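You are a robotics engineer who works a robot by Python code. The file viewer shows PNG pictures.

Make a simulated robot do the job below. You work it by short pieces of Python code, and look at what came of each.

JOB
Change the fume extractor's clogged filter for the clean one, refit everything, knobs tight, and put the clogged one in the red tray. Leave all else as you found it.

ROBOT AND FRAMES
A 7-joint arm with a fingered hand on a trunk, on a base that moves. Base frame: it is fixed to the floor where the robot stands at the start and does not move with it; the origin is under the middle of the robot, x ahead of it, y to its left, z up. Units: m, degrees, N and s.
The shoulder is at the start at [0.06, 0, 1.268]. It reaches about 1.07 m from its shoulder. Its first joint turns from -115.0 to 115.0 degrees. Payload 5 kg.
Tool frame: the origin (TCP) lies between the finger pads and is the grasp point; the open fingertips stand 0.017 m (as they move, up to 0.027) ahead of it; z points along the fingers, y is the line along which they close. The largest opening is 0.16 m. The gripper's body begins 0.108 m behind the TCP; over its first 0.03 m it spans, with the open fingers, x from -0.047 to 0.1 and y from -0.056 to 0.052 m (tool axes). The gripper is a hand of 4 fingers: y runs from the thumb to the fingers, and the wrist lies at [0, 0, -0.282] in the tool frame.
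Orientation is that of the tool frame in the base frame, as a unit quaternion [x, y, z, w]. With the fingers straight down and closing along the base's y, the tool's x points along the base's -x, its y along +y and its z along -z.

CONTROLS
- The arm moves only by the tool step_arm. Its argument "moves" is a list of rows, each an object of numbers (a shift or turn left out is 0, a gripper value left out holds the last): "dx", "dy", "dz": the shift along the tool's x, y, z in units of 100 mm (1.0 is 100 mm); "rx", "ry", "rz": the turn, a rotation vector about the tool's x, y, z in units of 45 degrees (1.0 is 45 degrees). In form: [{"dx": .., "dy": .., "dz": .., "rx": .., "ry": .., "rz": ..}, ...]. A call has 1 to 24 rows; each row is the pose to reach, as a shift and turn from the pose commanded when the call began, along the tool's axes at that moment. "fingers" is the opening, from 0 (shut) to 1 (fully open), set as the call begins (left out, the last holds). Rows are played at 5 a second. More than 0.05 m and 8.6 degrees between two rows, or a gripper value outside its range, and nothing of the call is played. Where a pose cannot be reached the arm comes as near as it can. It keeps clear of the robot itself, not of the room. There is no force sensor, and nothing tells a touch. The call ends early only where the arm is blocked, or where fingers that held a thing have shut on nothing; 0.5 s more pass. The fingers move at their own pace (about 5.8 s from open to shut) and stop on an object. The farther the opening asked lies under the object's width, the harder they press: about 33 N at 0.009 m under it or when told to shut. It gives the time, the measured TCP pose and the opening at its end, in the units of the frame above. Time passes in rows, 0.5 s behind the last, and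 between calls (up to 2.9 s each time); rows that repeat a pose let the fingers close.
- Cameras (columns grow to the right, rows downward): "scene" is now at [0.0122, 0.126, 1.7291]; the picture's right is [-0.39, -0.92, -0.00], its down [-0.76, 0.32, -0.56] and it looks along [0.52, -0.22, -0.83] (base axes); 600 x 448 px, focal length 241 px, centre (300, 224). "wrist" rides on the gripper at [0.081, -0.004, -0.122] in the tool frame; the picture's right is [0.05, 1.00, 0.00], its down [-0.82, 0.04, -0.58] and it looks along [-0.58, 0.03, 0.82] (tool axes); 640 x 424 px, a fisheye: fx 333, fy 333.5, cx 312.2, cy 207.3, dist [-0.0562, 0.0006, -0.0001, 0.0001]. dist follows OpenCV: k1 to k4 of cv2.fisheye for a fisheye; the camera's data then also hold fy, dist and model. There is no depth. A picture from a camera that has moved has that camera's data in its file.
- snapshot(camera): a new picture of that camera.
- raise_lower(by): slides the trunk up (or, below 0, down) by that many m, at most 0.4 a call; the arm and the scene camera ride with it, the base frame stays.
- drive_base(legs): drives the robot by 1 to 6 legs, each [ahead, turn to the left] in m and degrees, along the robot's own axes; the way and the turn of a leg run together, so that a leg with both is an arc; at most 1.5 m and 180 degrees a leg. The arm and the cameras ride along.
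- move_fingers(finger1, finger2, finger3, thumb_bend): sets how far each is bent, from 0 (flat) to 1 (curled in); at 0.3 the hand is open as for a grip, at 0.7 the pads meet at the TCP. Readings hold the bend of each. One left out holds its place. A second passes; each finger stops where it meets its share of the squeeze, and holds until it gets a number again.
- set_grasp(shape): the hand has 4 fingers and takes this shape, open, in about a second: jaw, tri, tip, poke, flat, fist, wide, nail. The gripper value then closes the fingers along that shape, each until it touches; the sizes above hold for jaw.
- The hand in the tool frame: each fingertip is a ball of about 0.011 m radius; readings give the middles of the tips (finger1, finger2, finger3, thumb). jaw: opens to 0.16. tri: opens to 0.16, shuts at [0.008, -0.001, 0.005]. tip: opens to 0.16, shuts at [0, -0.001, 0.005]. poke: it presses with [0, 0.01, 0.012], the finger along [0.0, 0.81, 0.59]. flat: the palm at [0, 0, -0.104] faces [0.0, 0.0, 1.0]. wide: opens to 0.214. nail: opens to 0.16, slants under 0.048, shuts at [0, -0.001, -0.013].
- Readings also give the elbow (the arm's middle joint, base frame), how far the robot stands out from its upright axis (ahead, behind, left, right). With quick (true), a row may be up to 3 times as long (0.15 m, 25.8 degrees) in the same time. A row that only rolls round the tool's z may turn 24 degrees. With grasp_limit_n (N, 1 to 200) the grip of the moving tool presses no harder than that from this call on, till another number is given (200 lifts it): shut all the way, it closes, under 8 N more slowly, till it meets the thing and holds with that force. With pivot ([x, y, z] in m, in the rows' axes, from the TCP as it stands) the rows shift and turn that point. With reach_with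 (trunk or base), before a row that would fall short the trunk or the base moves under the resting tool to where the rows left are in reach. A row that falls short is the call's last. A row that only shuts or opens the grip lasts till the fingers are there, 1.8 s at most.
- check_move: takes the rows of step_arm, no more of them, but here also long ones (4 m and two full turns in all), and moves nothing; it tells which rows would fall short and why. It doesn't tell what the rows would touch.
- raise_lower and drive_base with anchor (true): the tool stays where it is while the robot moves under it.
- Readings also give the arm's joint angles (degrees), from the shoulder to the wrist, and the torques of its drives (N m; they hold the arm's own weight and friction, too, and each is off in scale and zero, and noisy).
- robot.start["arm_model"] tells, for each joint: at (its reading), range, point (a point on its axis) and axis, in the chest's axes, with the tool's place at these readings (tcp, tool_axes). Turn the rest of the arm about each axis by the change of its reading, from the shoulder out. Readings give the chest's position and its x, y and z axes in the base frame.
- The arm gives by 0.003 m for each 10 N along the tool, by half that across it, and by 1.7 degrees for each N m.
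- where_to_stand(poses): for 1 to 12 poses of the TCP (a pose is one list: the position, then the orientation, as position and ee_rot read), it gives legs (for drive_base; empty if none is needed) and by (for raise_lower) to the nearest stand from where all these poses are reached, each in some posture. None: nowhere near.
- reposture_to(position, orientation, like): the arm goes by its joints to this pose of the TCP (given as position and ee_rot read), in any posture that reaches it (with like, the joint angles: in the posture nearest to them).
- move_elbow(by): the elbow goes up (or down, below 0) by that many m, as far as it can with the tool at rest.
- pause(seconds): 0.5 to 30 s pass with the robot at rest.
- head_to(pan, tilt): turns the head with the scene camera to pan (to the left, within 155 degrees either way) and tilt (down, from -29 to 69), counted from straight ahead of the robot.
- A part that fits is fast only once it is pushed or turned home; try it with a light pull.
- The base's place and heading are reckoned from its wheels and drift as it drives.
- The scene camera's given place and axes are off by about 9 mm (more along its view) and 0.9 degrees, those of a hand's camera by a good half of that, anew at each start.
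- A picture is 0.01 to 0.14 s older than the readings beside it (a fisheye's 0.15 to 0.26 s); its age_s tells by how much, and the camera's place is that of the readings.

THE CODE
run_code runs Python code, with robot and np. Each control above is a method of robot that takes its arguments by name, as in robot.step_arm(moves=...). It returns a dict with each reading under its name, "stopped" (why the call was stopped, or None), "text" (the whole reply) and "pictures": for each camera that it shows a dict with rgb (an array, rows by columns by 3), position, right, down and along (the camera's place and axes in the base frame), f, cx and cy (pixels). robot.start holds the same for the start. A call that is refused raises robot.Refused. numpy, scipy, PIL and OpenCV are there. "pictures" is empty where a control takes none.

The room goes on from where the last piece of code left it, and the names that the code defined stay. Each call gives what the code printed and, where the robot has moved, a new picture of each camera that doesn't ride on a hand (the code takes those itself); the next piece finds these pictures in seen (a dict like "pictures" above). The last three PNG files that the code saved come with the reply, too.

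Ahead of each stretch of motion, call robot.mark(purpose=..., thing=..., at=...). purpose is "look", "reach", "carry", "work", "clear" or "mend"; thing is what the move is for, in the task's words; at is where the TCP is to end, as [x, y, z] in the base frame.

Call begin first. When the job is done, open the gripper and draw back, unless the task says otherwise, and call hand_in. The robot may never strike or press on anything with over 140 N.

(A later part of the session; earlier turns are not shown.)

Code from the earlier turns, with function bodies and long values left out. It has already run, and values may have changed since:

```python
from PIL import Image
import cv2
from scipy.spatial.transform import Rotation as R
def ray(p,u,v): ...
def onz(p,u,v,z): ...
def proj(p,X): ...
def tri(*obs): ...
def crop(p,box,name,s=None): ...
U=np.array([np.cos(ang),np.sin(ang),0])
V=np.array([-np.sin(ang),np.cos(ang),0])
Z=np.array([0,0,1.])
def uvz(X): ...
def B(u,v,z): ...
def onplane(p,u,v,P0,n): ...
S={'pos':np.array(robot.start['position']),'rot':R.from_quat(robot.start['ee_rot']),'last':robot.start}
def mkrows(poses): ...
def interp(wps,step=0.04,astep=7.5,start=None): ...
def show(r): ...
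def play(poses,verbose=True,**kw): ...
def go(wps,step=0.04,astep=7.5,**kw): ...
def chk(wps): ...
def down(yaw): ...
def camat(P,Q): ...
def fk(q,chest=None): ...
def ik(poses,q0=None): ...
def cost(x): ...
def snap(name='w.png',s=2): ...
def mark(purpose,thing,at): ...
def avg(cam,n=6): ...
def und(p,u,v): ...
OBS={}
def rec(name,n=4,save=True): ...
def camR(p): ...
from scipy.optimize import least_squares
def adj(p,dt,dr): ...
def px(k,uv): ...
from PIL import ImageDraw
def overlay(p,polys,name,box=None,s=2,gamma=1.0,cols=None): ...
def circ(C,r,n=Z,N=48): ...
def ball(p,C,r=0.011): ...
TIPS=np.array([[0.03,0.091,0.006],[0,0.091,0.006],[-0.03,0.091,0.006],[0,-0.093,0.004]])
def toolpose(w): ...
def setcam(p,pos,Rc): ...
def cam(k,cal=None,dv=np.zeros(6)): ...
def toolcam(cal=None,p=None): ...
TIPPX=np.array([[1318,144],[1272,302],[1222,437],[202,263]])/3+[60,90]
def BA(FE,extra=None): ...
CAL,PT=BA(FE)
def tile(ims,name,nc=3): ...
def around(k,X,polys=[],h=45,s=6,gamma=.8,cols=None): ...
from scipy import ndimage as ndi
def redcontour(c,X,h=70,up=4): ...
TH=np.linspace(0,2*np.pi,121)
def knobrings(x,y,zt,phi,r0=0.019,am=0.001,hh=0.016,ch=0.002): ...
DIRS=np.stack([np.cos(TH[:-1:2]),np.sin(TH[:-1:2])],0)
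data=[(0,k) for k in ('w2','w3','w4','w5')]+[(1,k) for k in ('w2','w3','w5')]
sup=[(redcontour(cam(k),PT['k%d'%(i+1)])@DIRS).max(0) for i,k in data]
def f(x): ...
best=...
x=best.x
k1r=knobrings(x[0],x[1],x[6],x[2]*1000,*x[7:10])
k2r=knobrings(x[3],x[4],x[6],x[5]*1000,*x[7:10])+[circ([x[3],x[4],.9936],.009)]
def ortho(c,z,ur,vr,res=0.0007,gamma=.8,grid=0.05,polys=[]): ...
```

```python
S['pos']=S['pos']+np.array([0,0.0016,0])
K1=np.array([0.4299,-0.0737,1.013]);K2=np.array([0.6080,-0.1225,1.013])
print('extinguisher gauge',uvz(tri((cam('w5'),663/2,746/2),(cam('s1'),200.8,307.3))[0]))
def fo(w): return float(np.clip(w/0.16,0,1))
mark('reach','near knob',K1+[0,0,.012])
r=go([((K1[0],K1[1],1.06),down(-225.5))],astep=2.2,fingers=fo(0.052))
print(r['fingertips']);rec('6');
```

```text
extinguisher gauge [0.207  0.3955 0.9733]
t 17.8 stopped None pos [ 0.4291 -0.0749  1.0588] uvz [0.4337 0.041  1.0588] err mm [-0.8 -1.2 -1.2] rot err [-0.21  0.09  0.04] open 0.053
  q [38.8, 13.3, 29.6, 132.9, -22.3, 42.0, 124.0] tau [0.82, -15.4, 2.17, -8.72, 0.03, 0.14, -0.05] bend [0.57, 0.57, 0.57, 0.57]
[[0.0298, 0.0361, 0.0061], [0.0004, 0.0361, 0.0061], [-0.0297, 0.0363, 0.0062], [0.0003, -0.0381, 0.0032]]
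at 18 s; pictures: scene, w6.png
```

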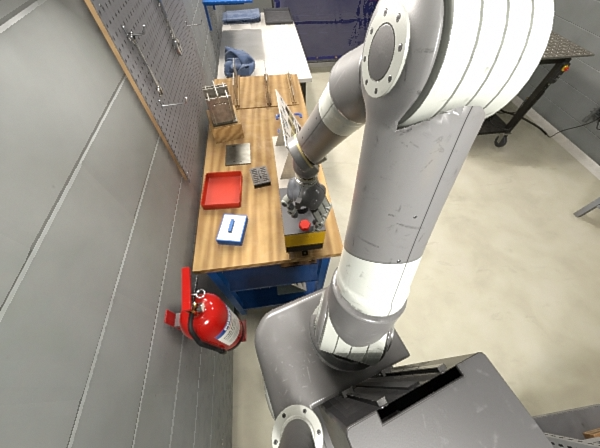

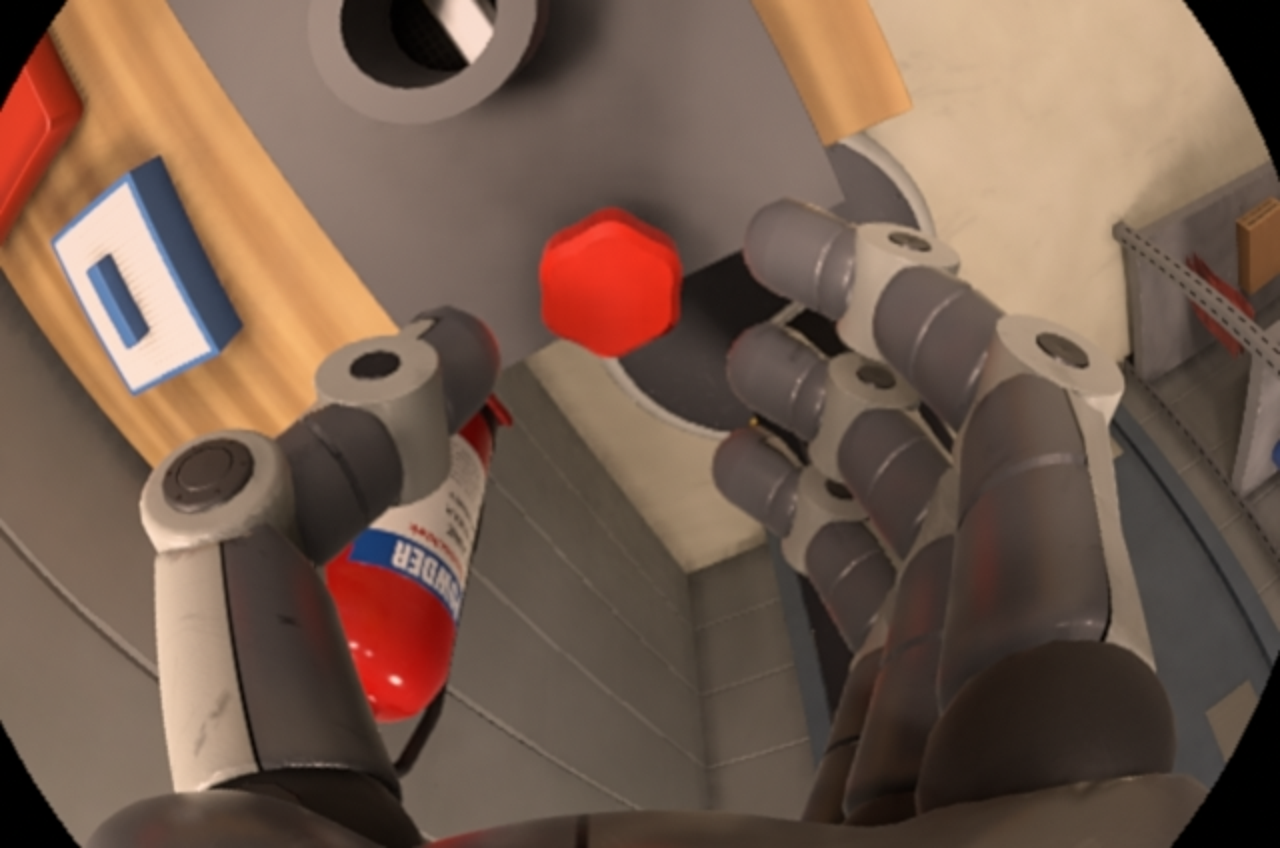

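```python
tc=toolcam()
for n,uv,x in [('f1 dip',(908,241),.042),('f2 dip',(876,376),.012),('f3 dip',(842,489),-.018),('f1 pip',(1062,350),.043),('th dip',(374,365),.013),('th pip',(207,474),.014)]:
    print(n,onplane(tc,uv[0]/2,uv[1]/2,np.array([x,0,0]),np.array([1.,0,0])))
def fitknob(c,X,zt,free_z=False,r0=0.0200):
    s=(redcontour(c,X)@DIRS).max(0)
    g=lambda x:(proj(c,np.vstack(knobrings(x[0],x[1],x[3] if free_z else zt,x[2]*1000,r0 if free_z else x[3],.0009,.0140)))@DIRS).max(0)-s
    b=min((least_squares(g,[X[0],X[1],ph,zt if free_z else r0],x_scale=.001,loss='soft_l1') for ph in (0,.02,.04)),key=lambda s:s.cost)
    return np.array([b.x[0],b.x[1],(b.x[2]*1000)%60,b.x[3],np.std(b.fun)])
for k in '23456': print(k,fitknob(cam('w'+k),K1,1.0218))
c=cam('w6');P,Q=c['tp'];overlay(c,[ball(c,P+Q.apply(t)) for t in c['tips']]+k1r,'a.png',box=(120,60,520,300),s=4);
```

```text
f1 dip [ 0.042   0.0515 -0.017 ]
f2 dip [ 0.012   0.0523 -0.016 ]
f3 dip [-0.018   0.052  -0.0167]
f1 pip [ 0.043   0.0611 -0.0567]
th dip [ 0.013  -0.0472 -0.02  ]
th pip [ 0.014  -0.0674 -0.0554]
2 [ 0.4293 -0.0733 15.9164  0.0206  0.2807]
3 [ 0.4301 -0.074  13.5448  0.0204  0.3879]
4 [ 0.4288 -0.0738 13.1741  0.0208  0.2812]
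5 [ 0.4305 -0.0736 14.3026  0.0204  0.24  ]
6 [ 0.4308 -0.0745 17.0597  0.02    0.3191]
at 18 s; pictures: a.png
```

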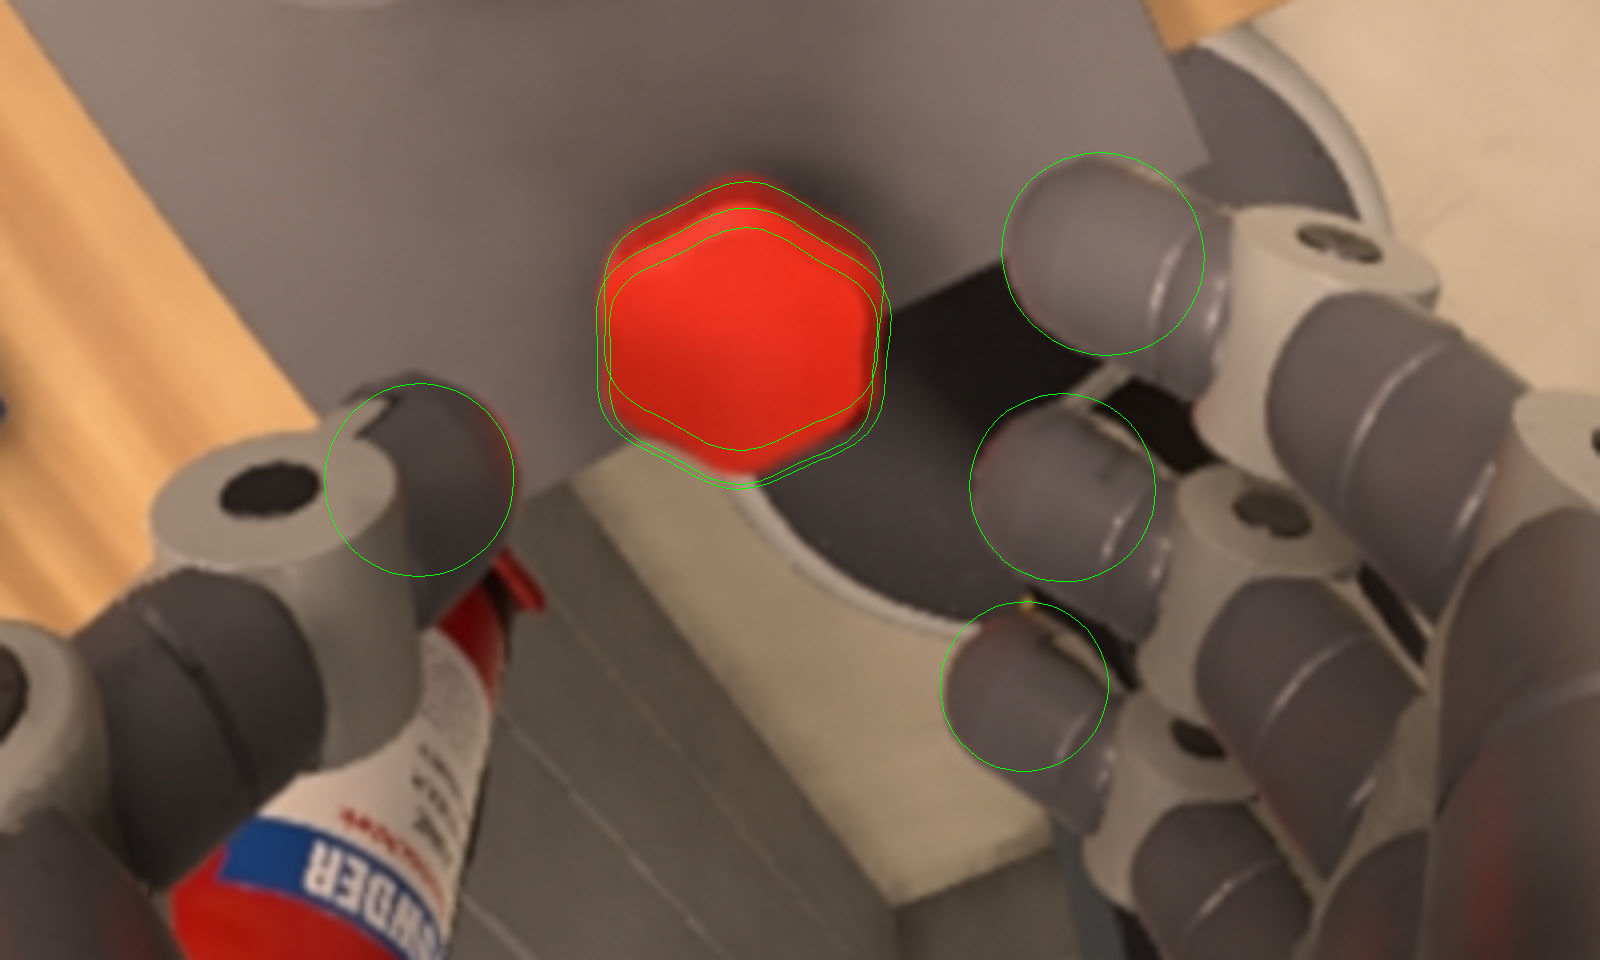

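```python
GO=np.array([0,-0.001,0.0048])
def at(G,Q):
    if not isinstance(Q,R): Q=down(Q)
    return (np.array(G,float)-Q.apply(GO),Q)
def hold(n=1): return [(S['pos'].copy(),S['rot'])]*n
K1=np.array([0.4299,-0.0738,1.0135])
r=go([at(K1,-225.5)],step=0.012)
r=play(hold(1),fingers=fo(0.026))
print(r['fingertips']);rec('7');
```

```text
t 19.0 stopped None pos [ 0.4291 -0.0742  1.0169] uvz [0.4335 0.0417 1.0169] err mm [-0.1  0.3 -1.4] rot err [-0.26 -0.02  0.15] open 0.053
  q [37.2, 19.6, 28.1, 133.8, -27.6, 35.0, 132.4] tau [0.18, -17.26, 2.5, -7.42, 0.04, 0.09, 0.02] bend [0.57, 0.57, 0.57, 0.57]
t 20.3 stopped None pos [ 0.4332 -0.0724  1.0176] uvz [0.437  0.0445 1.0176] err mm [ 4.   2.1 -0.7] rot err [-0.32  0.13  0.04] open 0.0311
  q [36.6, 19.7, 28.0, 133.6, -27.9, 35.1, 133.0] tau [3.03, -17.46, -1.8, -5.26, -0.95, 1.99, -0.05] bend [0.71, 0.6, 0.71, 0.62]
[[0.0298, 0.0114, 0.0022], [-0.0005, 0.0294, 0.0067], [-0.0308, 0.0111, 0.0014], [0.0005, -0.0264, 0.0021]]
at 20 s; pictures: scene, w7.png
```

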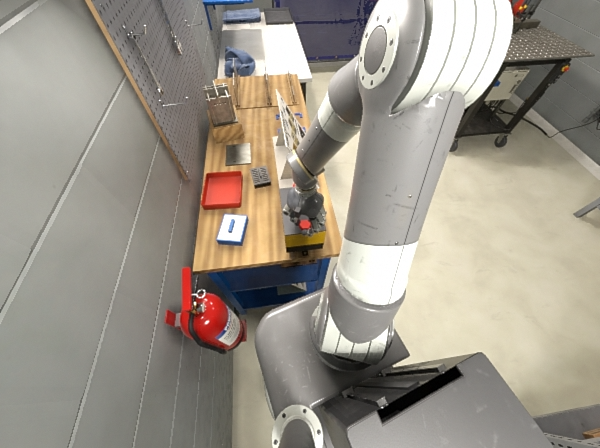

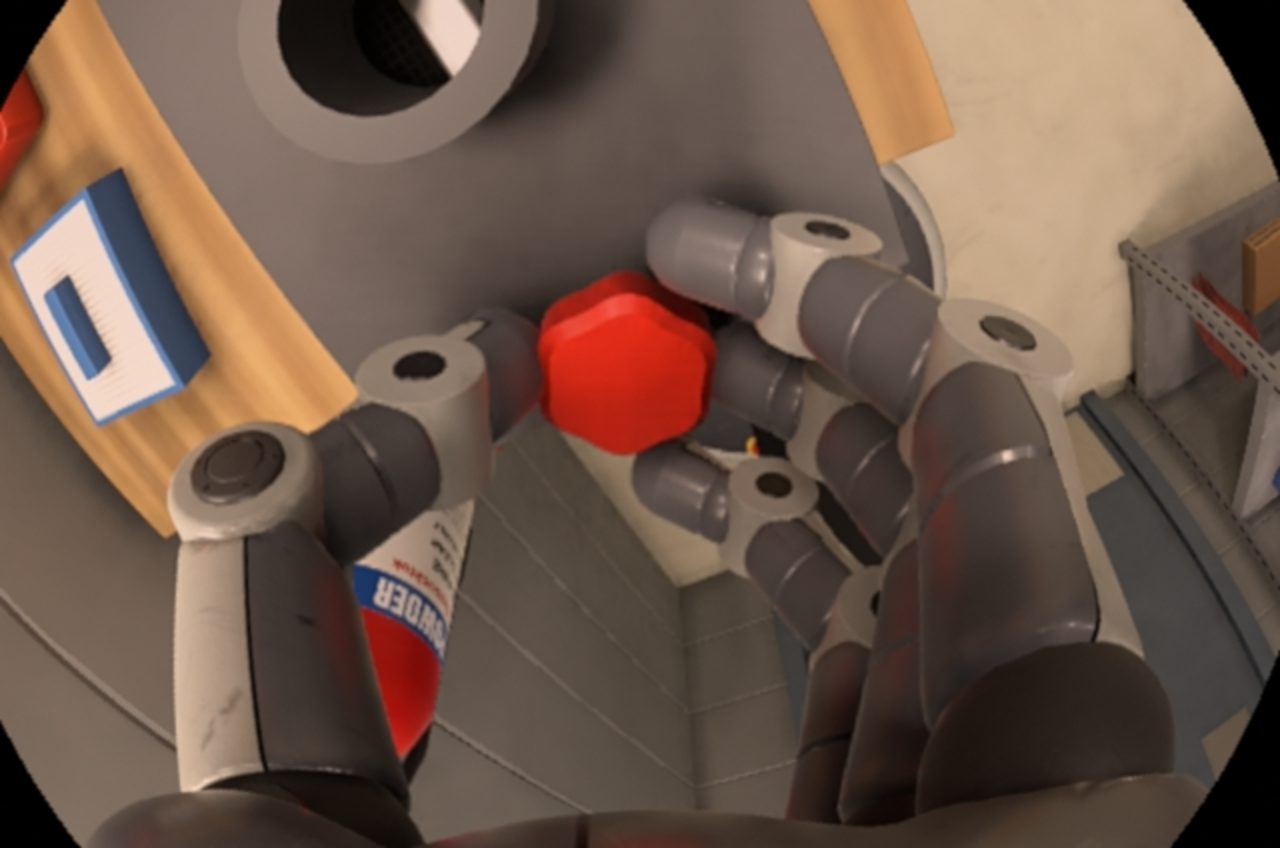

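```python
def inhand(k,zt=None):
    c=cam(k);P,Q=c['tp'];X=P+Q.apply([0,0,0.0])
    o=fitknob(c,X,(P[2]+0.004) if zt is None else zt,free_z=zt is None,r0=0.0200)
    top=np.array([o[0],o[1],o[3] if zt is None else zt]);print('knob',o,'top in tool',Q.inv().apply(top-P));return Q.inv().apply(top-P)
inhand('w7',1.0218);inhand('w7')
def wrench(r,tau0):
    P,Q,pts,axs=fk(r['joint angles']);J=np.r_[np.cross(axs,P-pts).T,axs.T]
    dt=-(np.array(r['joint torques'])-np.array(tau0));sg=np.array([.4,.5,.3,.3,.08,.12,.04])
    A=np.r_[J.T/sg[:,None],np.diag([0,0,0,1/.1,1/.1,0])];Wr=np.linalg.lstsq(A,np.r_[dt/sg,np.zeros(6)],rcond=None)[0]
    print('  ext F base',Wr[:3].round(1),'tool',Q.inv().apply(Wr[:3]).round(1),'Mz',Wr[5].round(2));return Wr
wrench(r,[0.18, -17.26, 2.5, -7.42, 0.04, 0.09, 0.02])
print(r['text'])
```

```text
knob [ 0.4312 -0.0728 16.8268  0.021   3.2075] top in tool [-0.0008  0.0017 -0.0037]
knob [ 0.4335 -0.0748 17.0758  1.0266  3.2735] top in tool [ 0.0022  0.0015 -0.0086]
  ext F base [ 7.5  7.8 -3.6] tool [ -0.3 -10.9   3.6] Mz -0.05
time: 20.3
position: [0.4332, -0.0724, 1.0176]
ee_rot: [0.922, -0.387, 0.0, 0.003]
opening: 0.0311
shape: jaw
bend: [0.71, 0.6, 0.71, 0.62]
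fingertips: [[0.0298, 0.0114, 0.0022], [-0.0005, 0.0294, 0.0067], [-0.0308, 0.0111, 0.0014], [0.0005, -0.0264, 0.0021]]
joint angles: [36.6, 19.7, 28.0, 133.6, -27.9, 35.1, 133.0]
joint torques: [3.03, -17.46, -1.8, -5.26, -0.95, 1.99, -0.05]
elbow: [0.2007, -0.085, 1.6208]
joints allow a turn about the tool's z of: [160.0, -330.0]
trunk travel left (down, up): [-0.877, 0.113]
robot x, y, heading: [-0.0023, -0.0013, 0.1]
stands out: [0.518, 0.302, 0.345, 0.345]
chest position: [0.0011, 0.0001, 1.2666]
chest axes: [[1.0, 0.0005, -0.0009], [-0.0005, 1.0, -0.0008], [0.0009, 0.0008, 1.0]]
head pan, tilt: [-22.9, 55.9]
at 20 s; pictures: none, as the robot has not moved
```

```python
TAU0=np.array([0.18, -17.26, 2.5, -7.42, 0.04, 0.09, 0.0])
GO=np.array([0,0.0033,0.0045])
def turn(G,y0,y1,dz=0,astep=8.4):
    n=int(np.ceil(abs(y1-y0)/astep))
    return [at(np.array(G)+[0,0,dz*i/n],y0+(y1-y0)*i/n) for i in range(1,n+1)]
mark('work','near knob',K1+[0,0,.005])
r=play(turn(K1,-225.5,-135.5,0.0004));wrench(r,TAU0)
print(r['fingertips']);rec('8');
```

```text
t 23.0 stopped None pos [ 0.428  -0.0713  1.0179] uvz [0.4316 0.0442 1.0179] err mm [ 0.4  0.1 -0.5] rot err [-0.32 -0.13 -0.32] open 0.0295
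  q [54.1, 24.1, 47.5, 134.4, -43.8, 38.6, 55.3] tau [2.13, -16.38, 3.27, -6.82, -0.22, 0.53, -0.06] bend [0.67, 0.6, 0.67, 0.62]
  ext F base [ 1.6  1.  -1. ] tool [1.8 0.4 1. ] Mz -0.08
[[0.03, 0.018, 0.0041], [0.0002, 0.0302, 0.0064], [-0.0302, 0.0183, 0.0037], [0.0001, -0.0274, 0.0038]]
at 23 s; pictures: scene, w8.png
```

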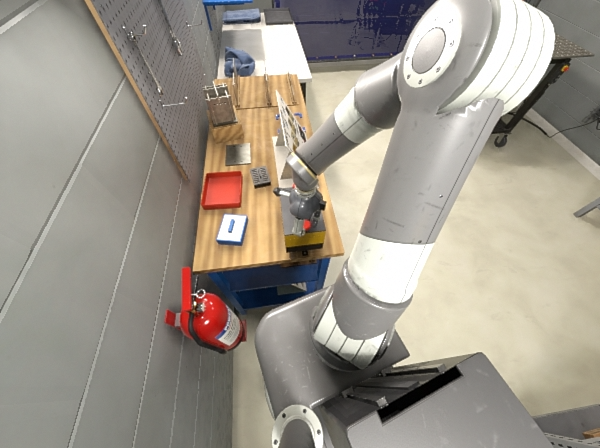

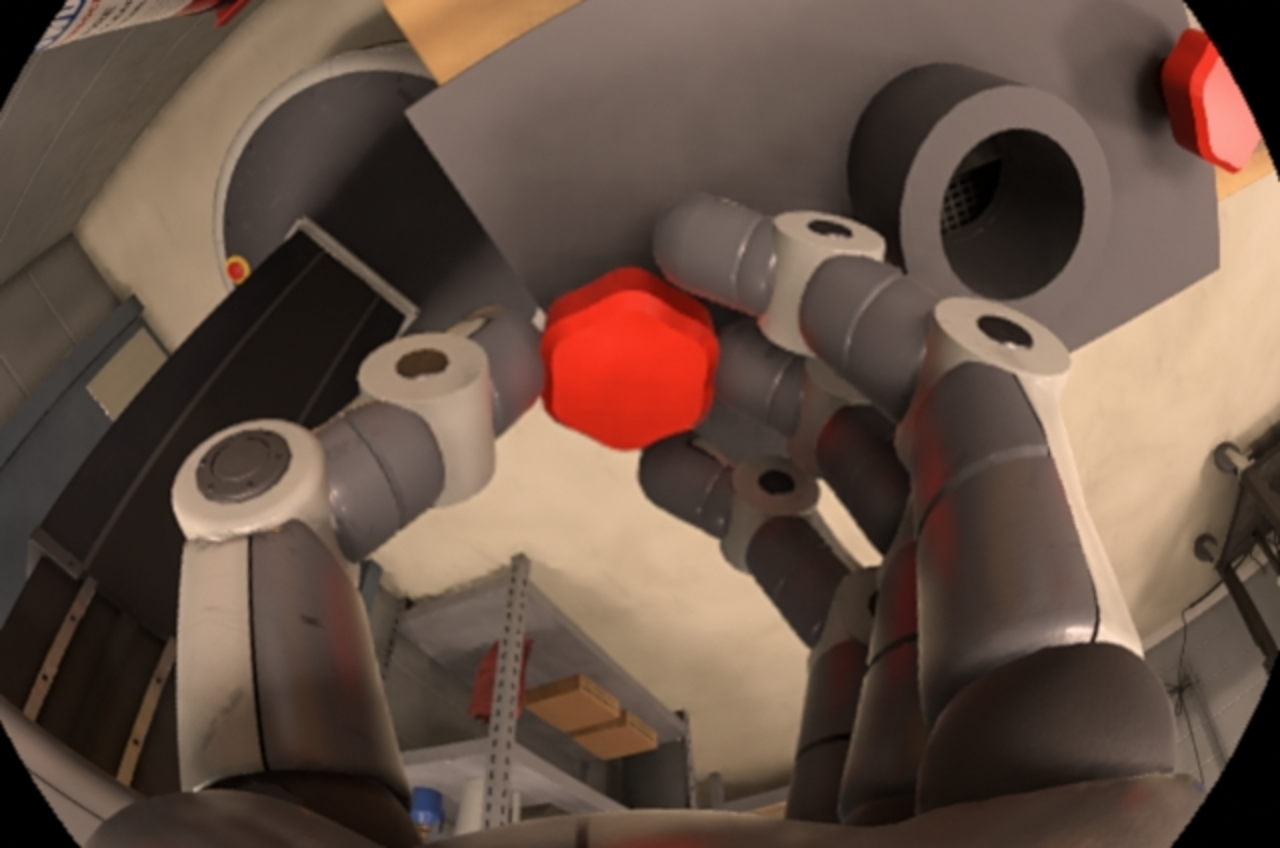

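```python
FREE=[([84.7,22.9,33.0,115.8,-31.3,53.6,-145.9],[0.18,-19.28,3.54,-10.06,0.12,0.16,0.0]),
([67.1,62.1,52.8,74.7,-44.6,48.4,-169.6],[0.55,-30.46,11.9,-9.01,0.55,-0.36,0.01]),
([75.0,6.4,66.3,122.1,-25.3,65.1,-147.0],[-0.67,-8.5,1.94,-11.55,0.03,0.29,-0.05]),
([62.7,8.0,54.4,124.7,-24.5,59.7,-53.9],[-0.06,-10.55,1.9,-10.8,0.05,0.15,-0.05]),
([50.2,9.6,41.8,126.9,-23.7,54.1,38.7],[0.0,-13.4,1.86,-10.0,0.16,-0.04,-0.03]),
([36.9,9.2,27.0,132.2,-18.7,46.4,153.0],[0.53,-14.97,1.69,-9.39,0.05,0.29,0.0]),
([38.8,13.3,29.6,132.9,-22.3,42.0,124.0],[0.82,-15.4,2.17,-8.72,0.03,0.14,-0.05]),
([37.2,19.6,28.1,133.8,-27.6,35.0,132.4],[0.18,-17.26,2.5,-7.42,0.04,0.09,0.02])]
SG=np.array([.45,.5,.3,.25,.07,.13,.035])
def regr(q):
    P,Q,pts,axs=fk(q);cols=[]
    for link,X in [(2,pts[3]),(3,pts[5]),(5,P),(6,P+Q.apply([.1,0,0])),(6,P+Q.apply([0,.1,0]))]:
        cols.append([np.cross(axs[j],X-pts[j])[2]*9.81 if j<=link else 0 for j in range(7)])
    return np.c_[np.array(cols).T,np.eye(7)]
def fitg():
    global GP
    A=np.vstack([regr(q)/SG[:,None] for q,t in FREE]);b=np.concatenate([np.array(t)/SG for q,t in FREE])
    GP=np.linalg.lstsq(A,b,rcond=None)[0];print('grav res',((A@GP-b).reshape(-1,7)*SG).std(0))
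fitg()
def F(r): return wrench(r,regr(r['joint angles'])@GP)
F(r)
r=play(turn(K1+[0,0,.0004],-135.5,74.5,0.0012));F(r)
print(r['fingertips'],r.get("joints allow a turn about the tool's z of"));rec('9');
```

```text
grav res [0.4292 0.3383 0.1523 0.1558 0.0467 0.0916 0.027 ]
  ext F base [ 1.9  2.9 -2. ] tool [ 3.4 -0.7  2. ] Mz -0.03
t 29.1 stopped None pos [ 0.4334 -0.0745  1.0199] uvz [0.4377 0.0425 1.0199] err mm [0.3 0.2 0.3] rot err [-0.14  0.18 -0.06] open 0.0285
  q [73.8, 44.6, 73.3, 133.2, -76.4, 59.3, -138.8] tau [0.09, -15.71, 8.26, -6.58, -0.13, 0.22, -0.04] bend [0.66, 0.6, 0.66, 0.63]
  ext F base [-0.6  1.3  0.7] tool [-1.1  0.9 -0.7] Mz -0.01
[[0.0303, 0.0188, 0.0044], [0.0002, 0.0302, 0.0064], [-0.0304, 0.0195, 0.0055], [0.0001, -0.0274, 0.0038]] [360.0, -30.0]
at 29 s; pictures: scene, w9.png
```

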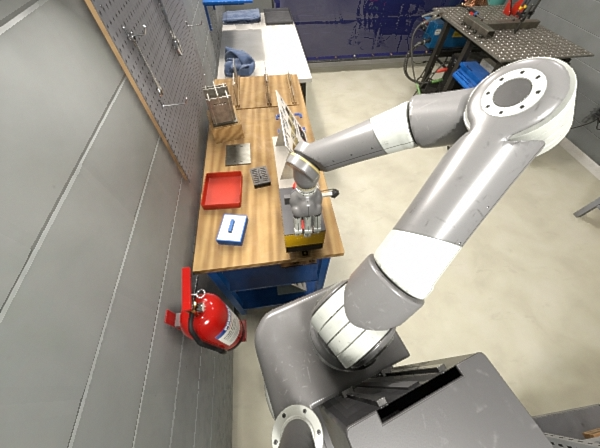

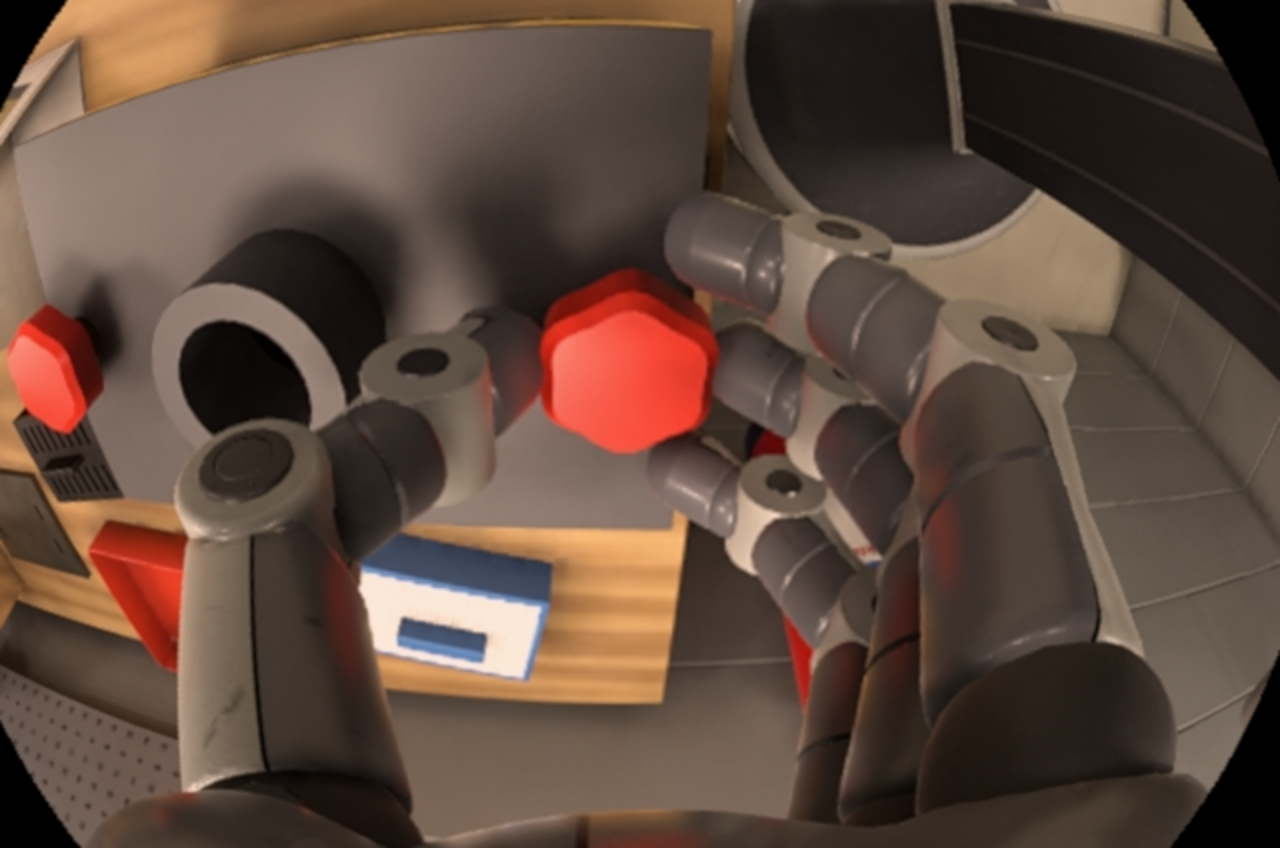

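```python
r=play([at(K1+[0,0,.0045],74.5)]);F(r)
rec('10',save=False)
def diffimg(a,b,name='a.png',box=(180,60,460,300),s=4):
    tile([Image.fromarray(OBS[k]['rgb']).crop(box).resize(((box[2]-box[0])*s,(box[3]-box[1])*s),Image.BICUBIC) for k in (a,b)],name,2)
def shift(a,b,box):
    A,Bb=[OBS[k]['rgb'][box[1]:box[3],box[0]:box[2],1].astype(np.float32) for k in (a,b)]
    M=np.eye(2,3,dtype=np.float32);cc,M=cv2.findTransformECC(A,Bb,M,cv2.MOTION_TRANSLATION);return M[:,2].round(2)
print('knob',shift('w9','w10',(280,130,350,230)),'port',shift('w9','w10',(70,110,170,200)))
```

```text
t 29.8 stopped None pos [ 0.4332 -0.0737  1.0196] uvz [0.4373 0.0432 1.0196] err mm [ 0.1  1.  -2.9] rot err [-0.05  0.25  0.19] open 0.0287
  q [73.9, 44.4, 73.4, 133.2, -76.2, 59.4, -138.8] tau [0.27, -16.74, 10.09, -8.69, -0.49, -0.05, 0.02] bend [0.66, 0.6, 0.66, 0.63]
  ext F base [-2.3  1.8 -5.7] tool [-1.1  2.7  5.7] Mz 0.04
knob [-0.07 -0.92] port [-0.23 -1.43]
at 30 s; pictures: scene
```

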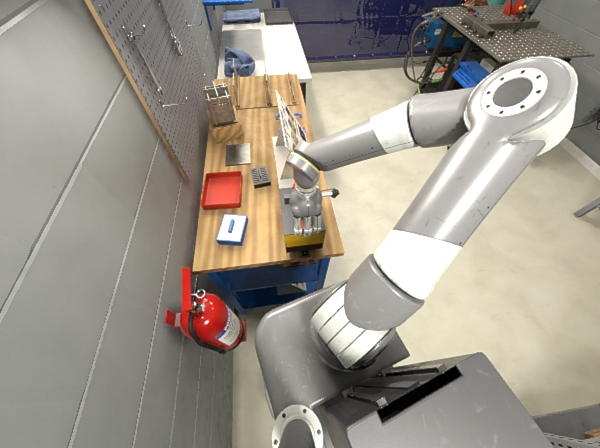

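```python
def mkrows(poses,pivot=None):
    rows=[];prev=np.zeros(3);pv=np.zeros(3) if pivot is None else np.array(pivot)
    for P,Q in poses:
        dd=S['rot'].inv().apply(P+Q.apply(pv)-S['pos']-S['rot'].apply(pv))*10; rv=np.degrees((S['rot'].inv()*Q).as_rotvec());n=np.linalg.norm(rv)
        ax=rv/n if n>1e-6 else (prev/np.linalg.norm(prev) if np.linalg.norm(prev)>1e-6 else np.zeros(3))
        rv=min((rv+k*360*ax for k in (-1,0,1)),key=lambda v:np.linalg.norm(v-prev));prev=rv;rv=rv/45
        rows.append({k:round(float(v),5) for k,v in zip(('dx','dy','dz','rx','ry','rz'),np.r_[dd,rv])})
    return rows
def play(poses,verbose=True,**kw):
    r=None
    if 'pivot' in kw: kw['pivot']=[float(x) for x in kw['pivot']]
    while poses:
        ch,poses=poses[:24],poses[24:]
        r=robot.step_arm(moves=mkrows(ch,kw.get('pivot')),**kw); S['last']=r
        S['pos'],S['rot']=ch[-1]
        if r['stopped']:
            print(r['text']); show(r); raise RuntimeError('stopped: '+str(r['stopped']))
    if verbose: show(r)
    return r
def atg(G,yaw,gy): 
    Q=down(yaw);return (np.array(G,float)-Q.apply([0,gy,0.0045]),Q)
def rewind(G,y0,y1,gy=0.001,lift=0.010):
    n=int(np.ceil(abs(y1-y0)/21));G=np.array(G);top=G+[0,0,0.0045+lift]
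    return [(top,down(y0))]+[(top,down(y0+(y1-y0)*i/n)) for i in range(1,n+1)]+[atg(G+[0,0,lift/2],y1,gy),atg(G,y1,gy)]
G=K1+[0,0,.002]
r=play(hold(1),fingers=fo(0.052));print(r['fingertips'])
assert r['opening']>0.048 and min(t[1] for t in r['fingertips'][:3])>0.031
FREE.append((r['joint angles'],r['joint torques']))
r=play(rewind(G,74.5,-225.5));FREE.append((r['joint angles'],r['joint torques']));fitg()
rec('11');print(fitknob(cam('w11'),K1,1.0238))
```

```text
t 31.0 stopped None pos [ 0.4337 -0.0745  1.023 ] uvz [0.438  0.0426 1.023 ] err mm [0.6 0.2 0.5] rot err [-0.05  0.25  0.03] open 0.0516
  q [74.0, 44.3, 73.6, 133.1, -76.0, 59.6, -139.1] tau [-0.2, -15.55, 9.13, -5.8, 0.11, 0.18, 0.03] bend [0.58, 0.56, 0.57, 0.57]
[[0.0306, 0.0356, 0.0059], [0.0001, 0.039, 0.0069], [-0.0301, 0.0362, 0.006], [0.0, -0.0398, 0.0043]]
t 34.9 stopped None pos [ 0.432  -0.0731  1.0192] uvz [0.436  0.0435 1.0192] err mm [ 1.4 -0.  -0.8] rot err [-0.3  -0.12  0.3 ] open 0.0518
  q [36.5, 19.3, 27.5, 133.6, -26.9, 35.4, 131.8] tau [0.38, -17.15, 3.01, -7.57, 0.02, 0.13, -0.08] bend [0.57, 0.57, 0.57, 0.57]
grav res [0.4077 0.3625 0.2173 0.1589 0.0447 0.0798 0.0344]
[ 0.4335 -0.0749 14.1171  0.0195  0.4588]
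at 35 s; pictures: scene, w11.png
```

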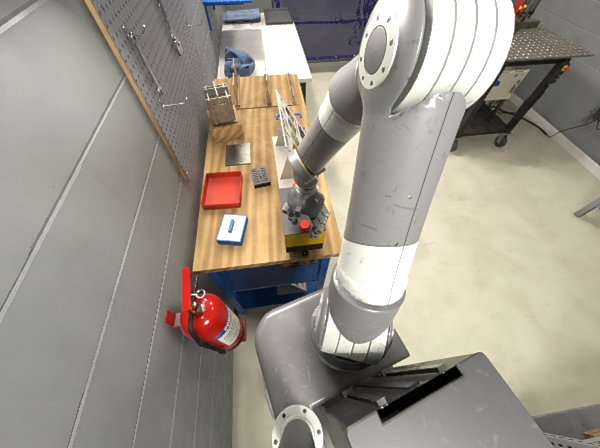

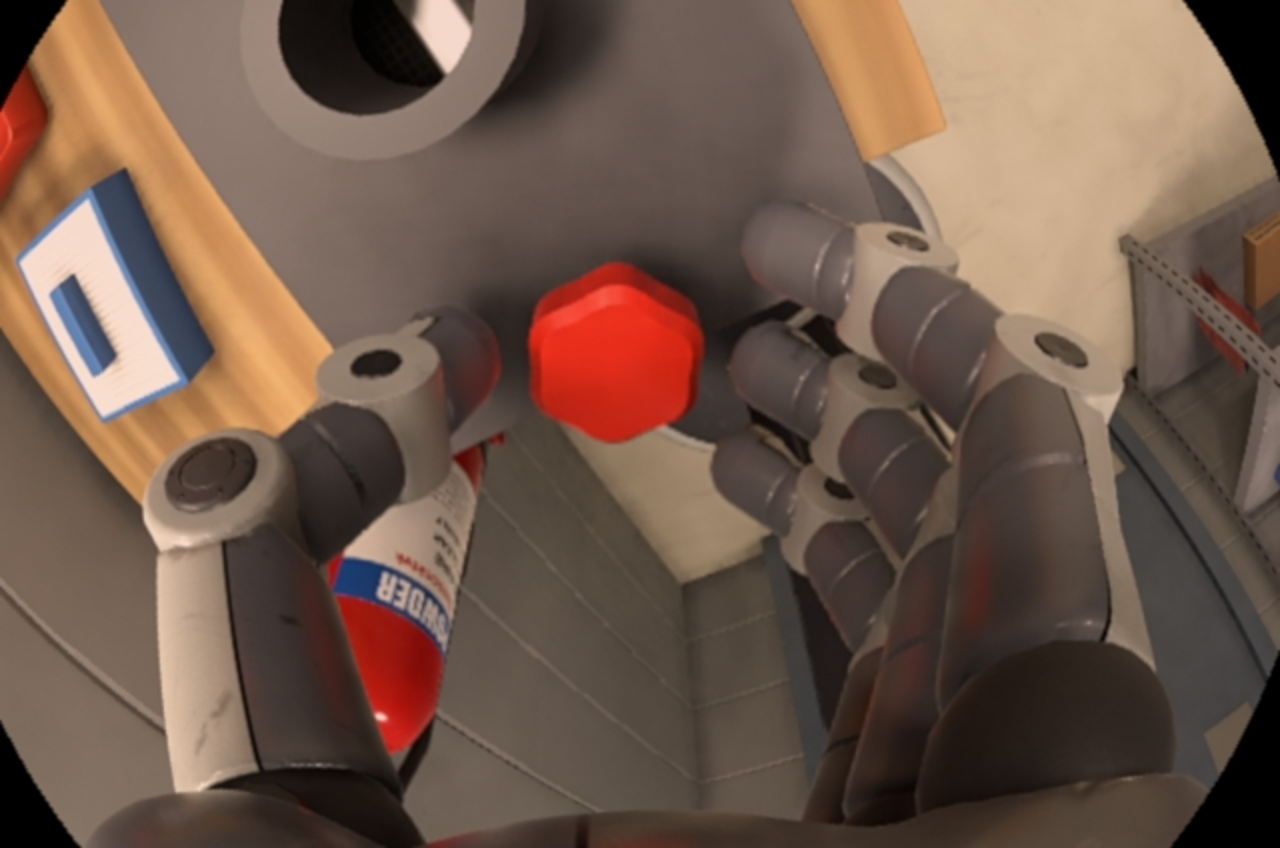

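```python
def handmask(c):
    tcm=toolcam();m=np.zeros((424,640),np.uint8)
    for i,t in enumerate(c['tips']):
        sgn=1 if i<3 else -1;y=abs(t[1])
        dip=np.array([t[0],sgn*(0.026+0.72*y),-0.017]);pip=np.array([t[0],sgn*(0.056+0.2*y),-0.056]);base=np.array([t[0],sgn*0.048,-0.11])
        for A_,B_,ra in ((t,dip,.0165),(dip,pip,.021),(pip,base,.021)):
            for s_ in np.linspace(0,1,5):
                cv2.fillPoly(m,[proj(tcm,ball(tcm,A_+(B_-A_)*s_,ra)).round().astype(np.int32)],1)
    m[385:]=1;yy,xx=np.mgrid[:424,:640];m[np.hypot(xx-318,yy-210)>338]=1;m[:4]=1;m[:,:4]=1;m[:,-4:]=1
    return m>0
def findedges(c,X,T,rng=4,mask=None,thr=7):
    q=proj(c,X);t=proj(c,X+T*1e-4)-q;t/=np.linalg.norm(t,axis=1)[:,None];n=np.stack([-t[:,1],t[:,0]],1)
    ss=np.arange(-rng-1,rng+1.01,0.25);im=c['rgb'].astype(np.float32);h,w_=im.shape[:2];prof=0
    for o in (-1.5,0,1.5):
        g=(q[:,None,:]+o*t[:,None,:]+ss[None,:,None]*n[:,None,:]-0.5).astype(np.float32);prof=prof+cv2.remap(im,g[...,0],g[...,1],cv2.INTER_CUBIC)/3
    gr=np.linalg.norm(ndi.gaussian_filter1d(prof,2.5,axis=1,order=1)*4,axis=2);j=gr[:,4:-4].argmax(1)+4;ii=np.arange(len(q))
    ok=(gr[ii,j]>thr)&(j>4)&(j<len(ss)-5)&(q[:,0]>4)&(q[:,0]<w_-5)&(q[:,1]>4)&(q[:,1]<h-5)&((X-c['position'])@c['along']>0.02)
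    if mask is not None: ok&=~mask[np.clip(q[:,1].astype(int),0,h-1),np.clip(q[:,0].astype(int),0,w_-1)]
    return ok,q+ss[j][:,None]*n,n
def seg(A_,B_,N=24,m=0.04):
    s_=np.linspace(m,1-m,N)[:,None];return A_+(B_-A_)*s_,np.tile((B_-A_)/np.linalg.norm(B_-A_),(N,1))
def ring(C,r,N=36):
    t=np.linspace(0,2*np.pi,N,endpoint=False);return np.array(C)+r*np.stack([np.cos(t),np.sin(t),0*t],1),np.stack([-np.sin(t),np.cos(t),0*t],1)
def rect(u,v,z,yaw,hl,hw):
    e1=np.cos(yaw)*U+np.sin(yaw)*V;e2=np.cross(Z,e1);C=B(u,v,z)
    return np.array([C-hl*e1+hw*e2,C-hl*e1-hw*e2,C+hl*e1-hw*e2,C+hl*e1+hw*e2,C-hl*e1+hw*e2])
M0=dict(lu=.5261,lv=.0422,lz=.9936,lyaw=0.,lhl=.1086,lhw=.074,pz=1.0252,pro=.027,pri=.018,bz=.846,bu=.388,bvf=-.118,bvb=.485,byaw=0.,fu=.546,fv=.3265,fz=.885,fyaw=-.218,fhl=.0635,fhw=.05)
def model(m):
    E={};L=rect(m['lu'],m['lv'],m['lz'],m['lyaw'],m['lhl'],m['lhw']);Fl=rect(m['fu'],m['fv'],m['fz'],m['fyaw'],m['fhl'],m['fhw'])
    for i in range(4):
        E['lid%d'%i]=seg(L[i],L[i+1]);E['fil%d'%i]=seg(Fl[i],Fl[i+1],12,.08);dz=(m['bz']-m['fz'])*Z;E['fbo%d'%i]=seg(Fl[i]+dz,Fl[i+1]+dz,12,.08)
    E['pro']=ring(B(m['lu'],m['lv'],m['pz']),m['pro']);E['pri']=ring(B(m['lu'],m['lv'],m['pz']),m['pri'])
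    c1=B(m['bu'],m['bvf'],m['bz']);e1=U+m['byaw']*V;e2=np.cross(Z,e1);c2=c1+e2*(m['bvb']-m['bvf'])
    E['ben0']=seg(c2,c1,30,.02);E['ben1']=seg(c1,c1+e1*.8,30,.02);E['ben3']=seg(c2+e1*.25,c2,12)
    return E
def occluded(c,X,m,name):
    o=c['position'];occ=np.zeros(len(X),bool)
    for z in np.linspace(.996,1.024,5):
        if X[0,2]>z: continue
        Y=o+(X-o)*((z-o[2])/(X[:,2]-o[2]))[:,None]
        for C,ra in ((K1,.026),(K2,.026),(B(m['lu'],m['lv'],0),.031)): occ|=np.linalg.norm(Y[:,:2]-C[:2],axis=1)<ra
    if X[0,2]<.95:
        for z in (.9,.95,m['lz']):
            Y=o+(X-o)*((z-o[2])/(X[:,2]-o[2]))[:,None];occ|=(abs(Y@U-m['lu'])<m['lhl']+.006)&(abs(Y@V-m['lv'])<m['lhw']+.006)
    return occ
def edgefit(views,m,cal,rngs=(6,3,2.5)):
    names=list(m);nm=len(names);nv=len(views);x=np.r_[cal,[m[n] for n in names],np.zeros(6*nv)]
    masks={k:(handmask(OBS[k]) if k[0]=='w' else None) for k in views}
    for rng in rngs:
        m=dict(zip(names,x[12:12+nm]));E=model(m);dat=[]
        for j,k in enumerate(views):
            c=cam(k,x[:12],x[12+nm+6*j:18+nm+6*j]);oks=[];qs=[];ns=[]
            for n,(X,T) in E.items():
                ok,q,nn=findedges(c,X,T,rng,masks[k]);ok&=~occluded(c,X,m,n)
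                inside=np.cross(T[0],c['position']-X[0])[2]>0
                if n[:3] in('lid','ben','fil') and not inside: ok[:]=False
                if n[:3]=='fbo' and np.cross(T[0],c['position']-X[0])[2]>-0.03: ok[:]=False
                oks.append(ok);qs.append(q);ns.append(nn)
            ok=np.concatenate(oks);dat.append((ok,np.vstack(qs)[ok],np.vstack(ns)[ok]))
        def f(x,pr=False):
            XX=np.vstack([e[0] for e in model(dict(zip(names,x[12:12+nm]))).values()]);dv=x[12+nm:].reshape(-1,6);res=[]
            for j,k in enumerate(views):
                ok,q,nn=dat[j];e=((proj(cam(k,x[:12],dv[j]),XX[ok])-q)*nn).sum(1);res.append(e/0.5)
                if pr: print(k,ok.sum(),'med',np.median(abs(e)).round(2),(dv[j]*1000).round(1))
            e=np.concatenate(res);e=np.sign(e)*np.sqrt(np.log1p(e**2))*0.6
            et=proj(toolcam(x[:12]),TIPS)-TIPPX
            if pr: print('tips',et.round(1).tolist())
            return np.r_[e,et.ravel()/3,(dv/np.r_[[.0005]*3,[.0014]*3]).ravel(),x[0:3]/0.005,x[3:6]/0.009,x[6:9]/0.01,x[9:12]/0.016,(x[12:12+nm]-[M0[n] for n in names])/0.05]
        s=least_squares(f,x,x_scale=0.001,max_nfev=15);x=s.x
    f(x,True);sd=np.sqrt(np.diag(np.linalg.inv(s.jac.T@s.jac)))
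    print(x[:12],sd[:12]);print({n:(round(a_,4),round(b_,4)) for n,a_,b_ in zip(names,x[12:].tolist(),sd[12:].tolist())})
    return x[:12],dict(zip(names,x[12:12+nm])),dict(zip(views,x[12+nm:].reshape(-1,6)))
CAL1=CAL.copy()
CAL,M,DV=edgefit(['s1','w0','w1','w2','w3','w4','w5','w6','w7','w8','w9','w11'],M0,CAL)
```

```text
s1 156 med 0.23 [ 0.  0. -0.  0. -0.  0.]
w0 3 med 1.25 [ 0.   0.   0.1 -0.4 -0.1 -0. ]
numpy/_core/fromnumeric.py:3860: RuntimeWarning: Mean of empty slice.
  return _methods._mean(a, axis=axis, dtype=dtype,
numpy/_core/_methods.py:144: RuntimeWarning: invalid value encountered in scalar divide
  ret = ret.dtype.type(ret / rcount)
w1 0 med nan [-0. -0.  0.  0.  0.  0.]
w2 228 med 0.25 [ 0.3  0.2 -0.3  1.8  1.5  1.8]
w3 195 med 0.24 [ 0.1 -0.1  1.  -1.5  0.8 -2.4]
w4 130 med 0.23 [ 0.2  0.9 -0.4  1.1 -0.2 -2.7]
w5 140 med 0.23 [ 0.2  0.9 -0.3 -1.3  1.3 -2.3]
w6 105 med 0.31 [ 0.  -0.8 -0.   0.8 -0.   2.7]
w7 119 med 0.16 [-0.7 -0.2 -0.6 -1.6 -0.9 -0.8]
w8 30 med 0.75 [ 0.2 -0.3 -0.2  0.3 -0.   0.7]
w9 115 med 0.26 [ 0.1 -1.  -0.4 -1.1 -2.2  2.8]
w11 112 med 0.29 [-0.4  0.4  1.2  1.5 -0.1  0.4]
tips [[0.3, -1.0], [-0.6, -1.2], [-0.7, -1.4], [-3.9, 0.7]]
[-0.0038  0.0018 -0.0018 -0.004   0.005   0.007  -0.0009  0.0057  0.009
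 -0.0089  0.0078 -0.011 ] [0.0004 0.0005 0.0012 0.0013 0.0032 0.0045 0.0042 0.0062 0.0038 0.0066
 0.0044 0.0056]
{'lu': (0.5263, 0.0004), 'lv': (0.0429, 0.0005), 'lz': (0.9934, 0.0013), 'lyaw': (0.0048, 0.0055), 'lhl': (0.1096, 0.0004), 'lhw': (0.0746, 0.0003), 'pz': (1.0282, 0.0013), 'pro': (0.0286, 0.0001), 'pri': (0.0195, 0.0001), 'bz': (0.8553, 0.002), 'bu': (0.3878, 0.001), 'bvf': (-0.1159, 0.0009), 'bvb': (0.4735, 0.002), 'byaw': (0.0068, 0.0056), 'fu': (0.5418, 0.0016), 'fv': (0.3213, 0.0014), 'fz': (0.8899, 0.0019), 'fyaw': (-0.2065, 0.0068), 'fhl': (0.0596, 0.0003), 'fhw': (0.0471, 0.0006)}
at 35 s; pictures: none, as the robot has not moved
```

```python
for k in ['2','3','4','5','6','11']: print(k,fitknob(cam('w'+k,CAL,DV['w'+k]),K1,1.0225),fitknob(cam('w'+k,CAL,DV['w'+k]),K1,1.0225,True,0.0203))
r=play(hold(1),fingers=fo(0.026));F(r);print(r['fingertips'])
def turnp(G,y0,y1,dz,astep=15):
    try: return play(turn(G,y0,y1,dz,astep),pivot=GO)
    except robot.Refused as e:
        print('refused',e);return play(turn(G,y0,y1,dz))
r=turnp(G,-225.5,74.5,0.003);F(r);print(r['fingertips']);rec('12');
```

```text
2 [ 0.4291 -0.0737 15.9385  0.0205  0.2793] [ 0.4288 -0.0742 15.9282  1.0251  0.2824]
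3 [ 0.4305 -0.0738 13.8354  0.0204  0.3832] [ 0.4303 -0.0735 13.8376  1.0237  0.3834]
4 [ 0.4297 -0.0729 13.4863  0.0206  0.2798] [ 0.4309 -0.0723 13.4735  1.0256  0.2827]
5 [ 0.4303 -0.0734 14.5963  0.0202  0.2344] [ 0.4302 -0.0731 14.5952  1.0217  0.2363]
6 [ 0.4308 -0.076  17.0459  0.0199  0.3321] [ 0.4297 -0.0749 17.0462  1.0191  0.3166]
11 [ 0.4316 -0.074  14.2729  0.0198  0.4332] [ 0.4304 -0.0729 14.342   1.0197  0.398 ]
t 36.0 stopped None pos [ 0.4335 -0.0716  1.0181] uvz [0.437  0.0453 1.0181] err mm [ 2.9  1.5 -1.9] rot err [-0.32  0.13  0.04] open 0.0299
  q [36.1, 19.5, 27.5, 133.4, -27.2, 35.4, 132.2] tau [2.37, -17.1, -0.53, -5.94, -0.63, 1.65, 0.0] bend [0.7, 0.6, 0.7, 0.62]
  ext F base [ 5.8  5.6 -3.3] tool [ 0.1 -8.1  3.2] Mz 0.03
[[0.0302, 0.0138, 0.0016], [-0.0003, 0.0315, 0.0065], [-0.0301, 0.0138, 0.0018], [-0.0002, -0.0259, 0.0031]]
refused row 1 steps farther than a row can; nothing moved
t 44.1 stopped None pos [ 0.433  -0.0756  1.0225] uvz [0.4376 0.0413 1.0225] err mm [-0.1 -0.9 -0.5] rot err [0.09 0.07 0.03] open 0.0281
  q [74.4, 44.6, 73.9, 133.4, -76.6, 59.4, -138.7] tau [0.91, -17.22, 9.82, -6.58, -0.25, 0.17, -0.04] bend [0.66, 0.6, 0.66, 0.63]
  ext F base [-0.   1.4 -4.1] tool [-1.3  0.4  4.1] Mz -0.03
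[[0.0297, 0.0204, 0.005], [0.0002, 0.0303, 0.0073], [-0.0292, 0.0202, 0.0049], [0.0002, -0.0269, 0.0044]]
at 44 s; pictures: scene, w12.png
```

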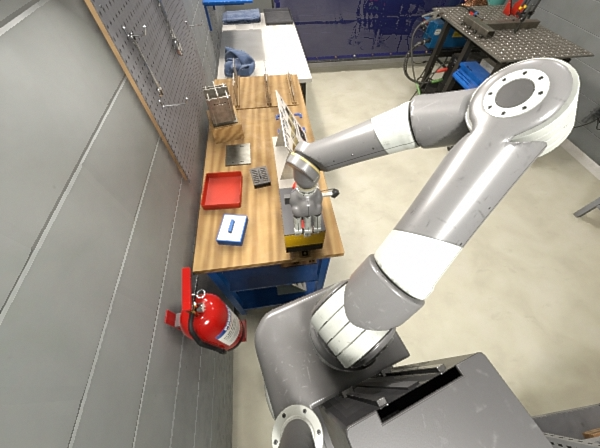

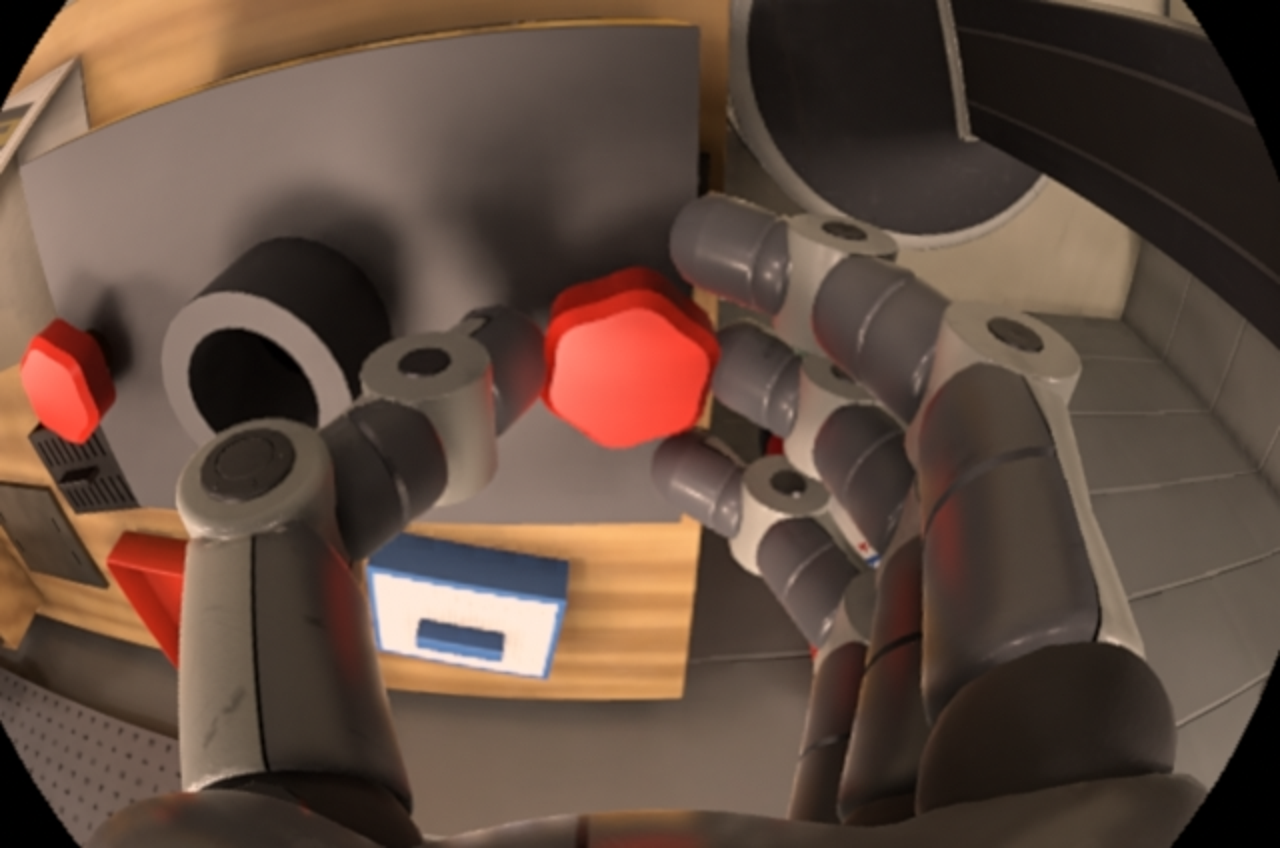

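```python
rec('13')
print(OBS['w12']['age_s'],OBS['w13']['age_s'],OBS['w9']['age_s'])
for a_,b_ in (('w12','w13'),('w9','w13')):
    print('knob',shift(a_,b_,(280,130,350,230)),'port',shift(a_,b_,(70,110,170,200)),'base',shift(a_,b_,(400,20,520,110)))
for k in ('w9','w12','w13'): print(OBS[k]['position'],OBS[k]['right'])
```

```text
0.197 0.197 0.198
knob [-0.  0.] port [0.   0.01] base [ 0. -0.]
knob [ 0.3  -1.69] port [4.41 3.93] base [ 1.92 -5.94]
[ 0.4153 -0.1542  1.1422] [-0.9761  0.2171  0.001 ]
[ 0.4138 -0.1544  1.1448] [-0.9761  0.2169 -0.0032]
[ 0.4138 -0.1544  1.1448] [-0.9761  0.2169 -0.0032]
at 44 s; pictures: w13.png
```

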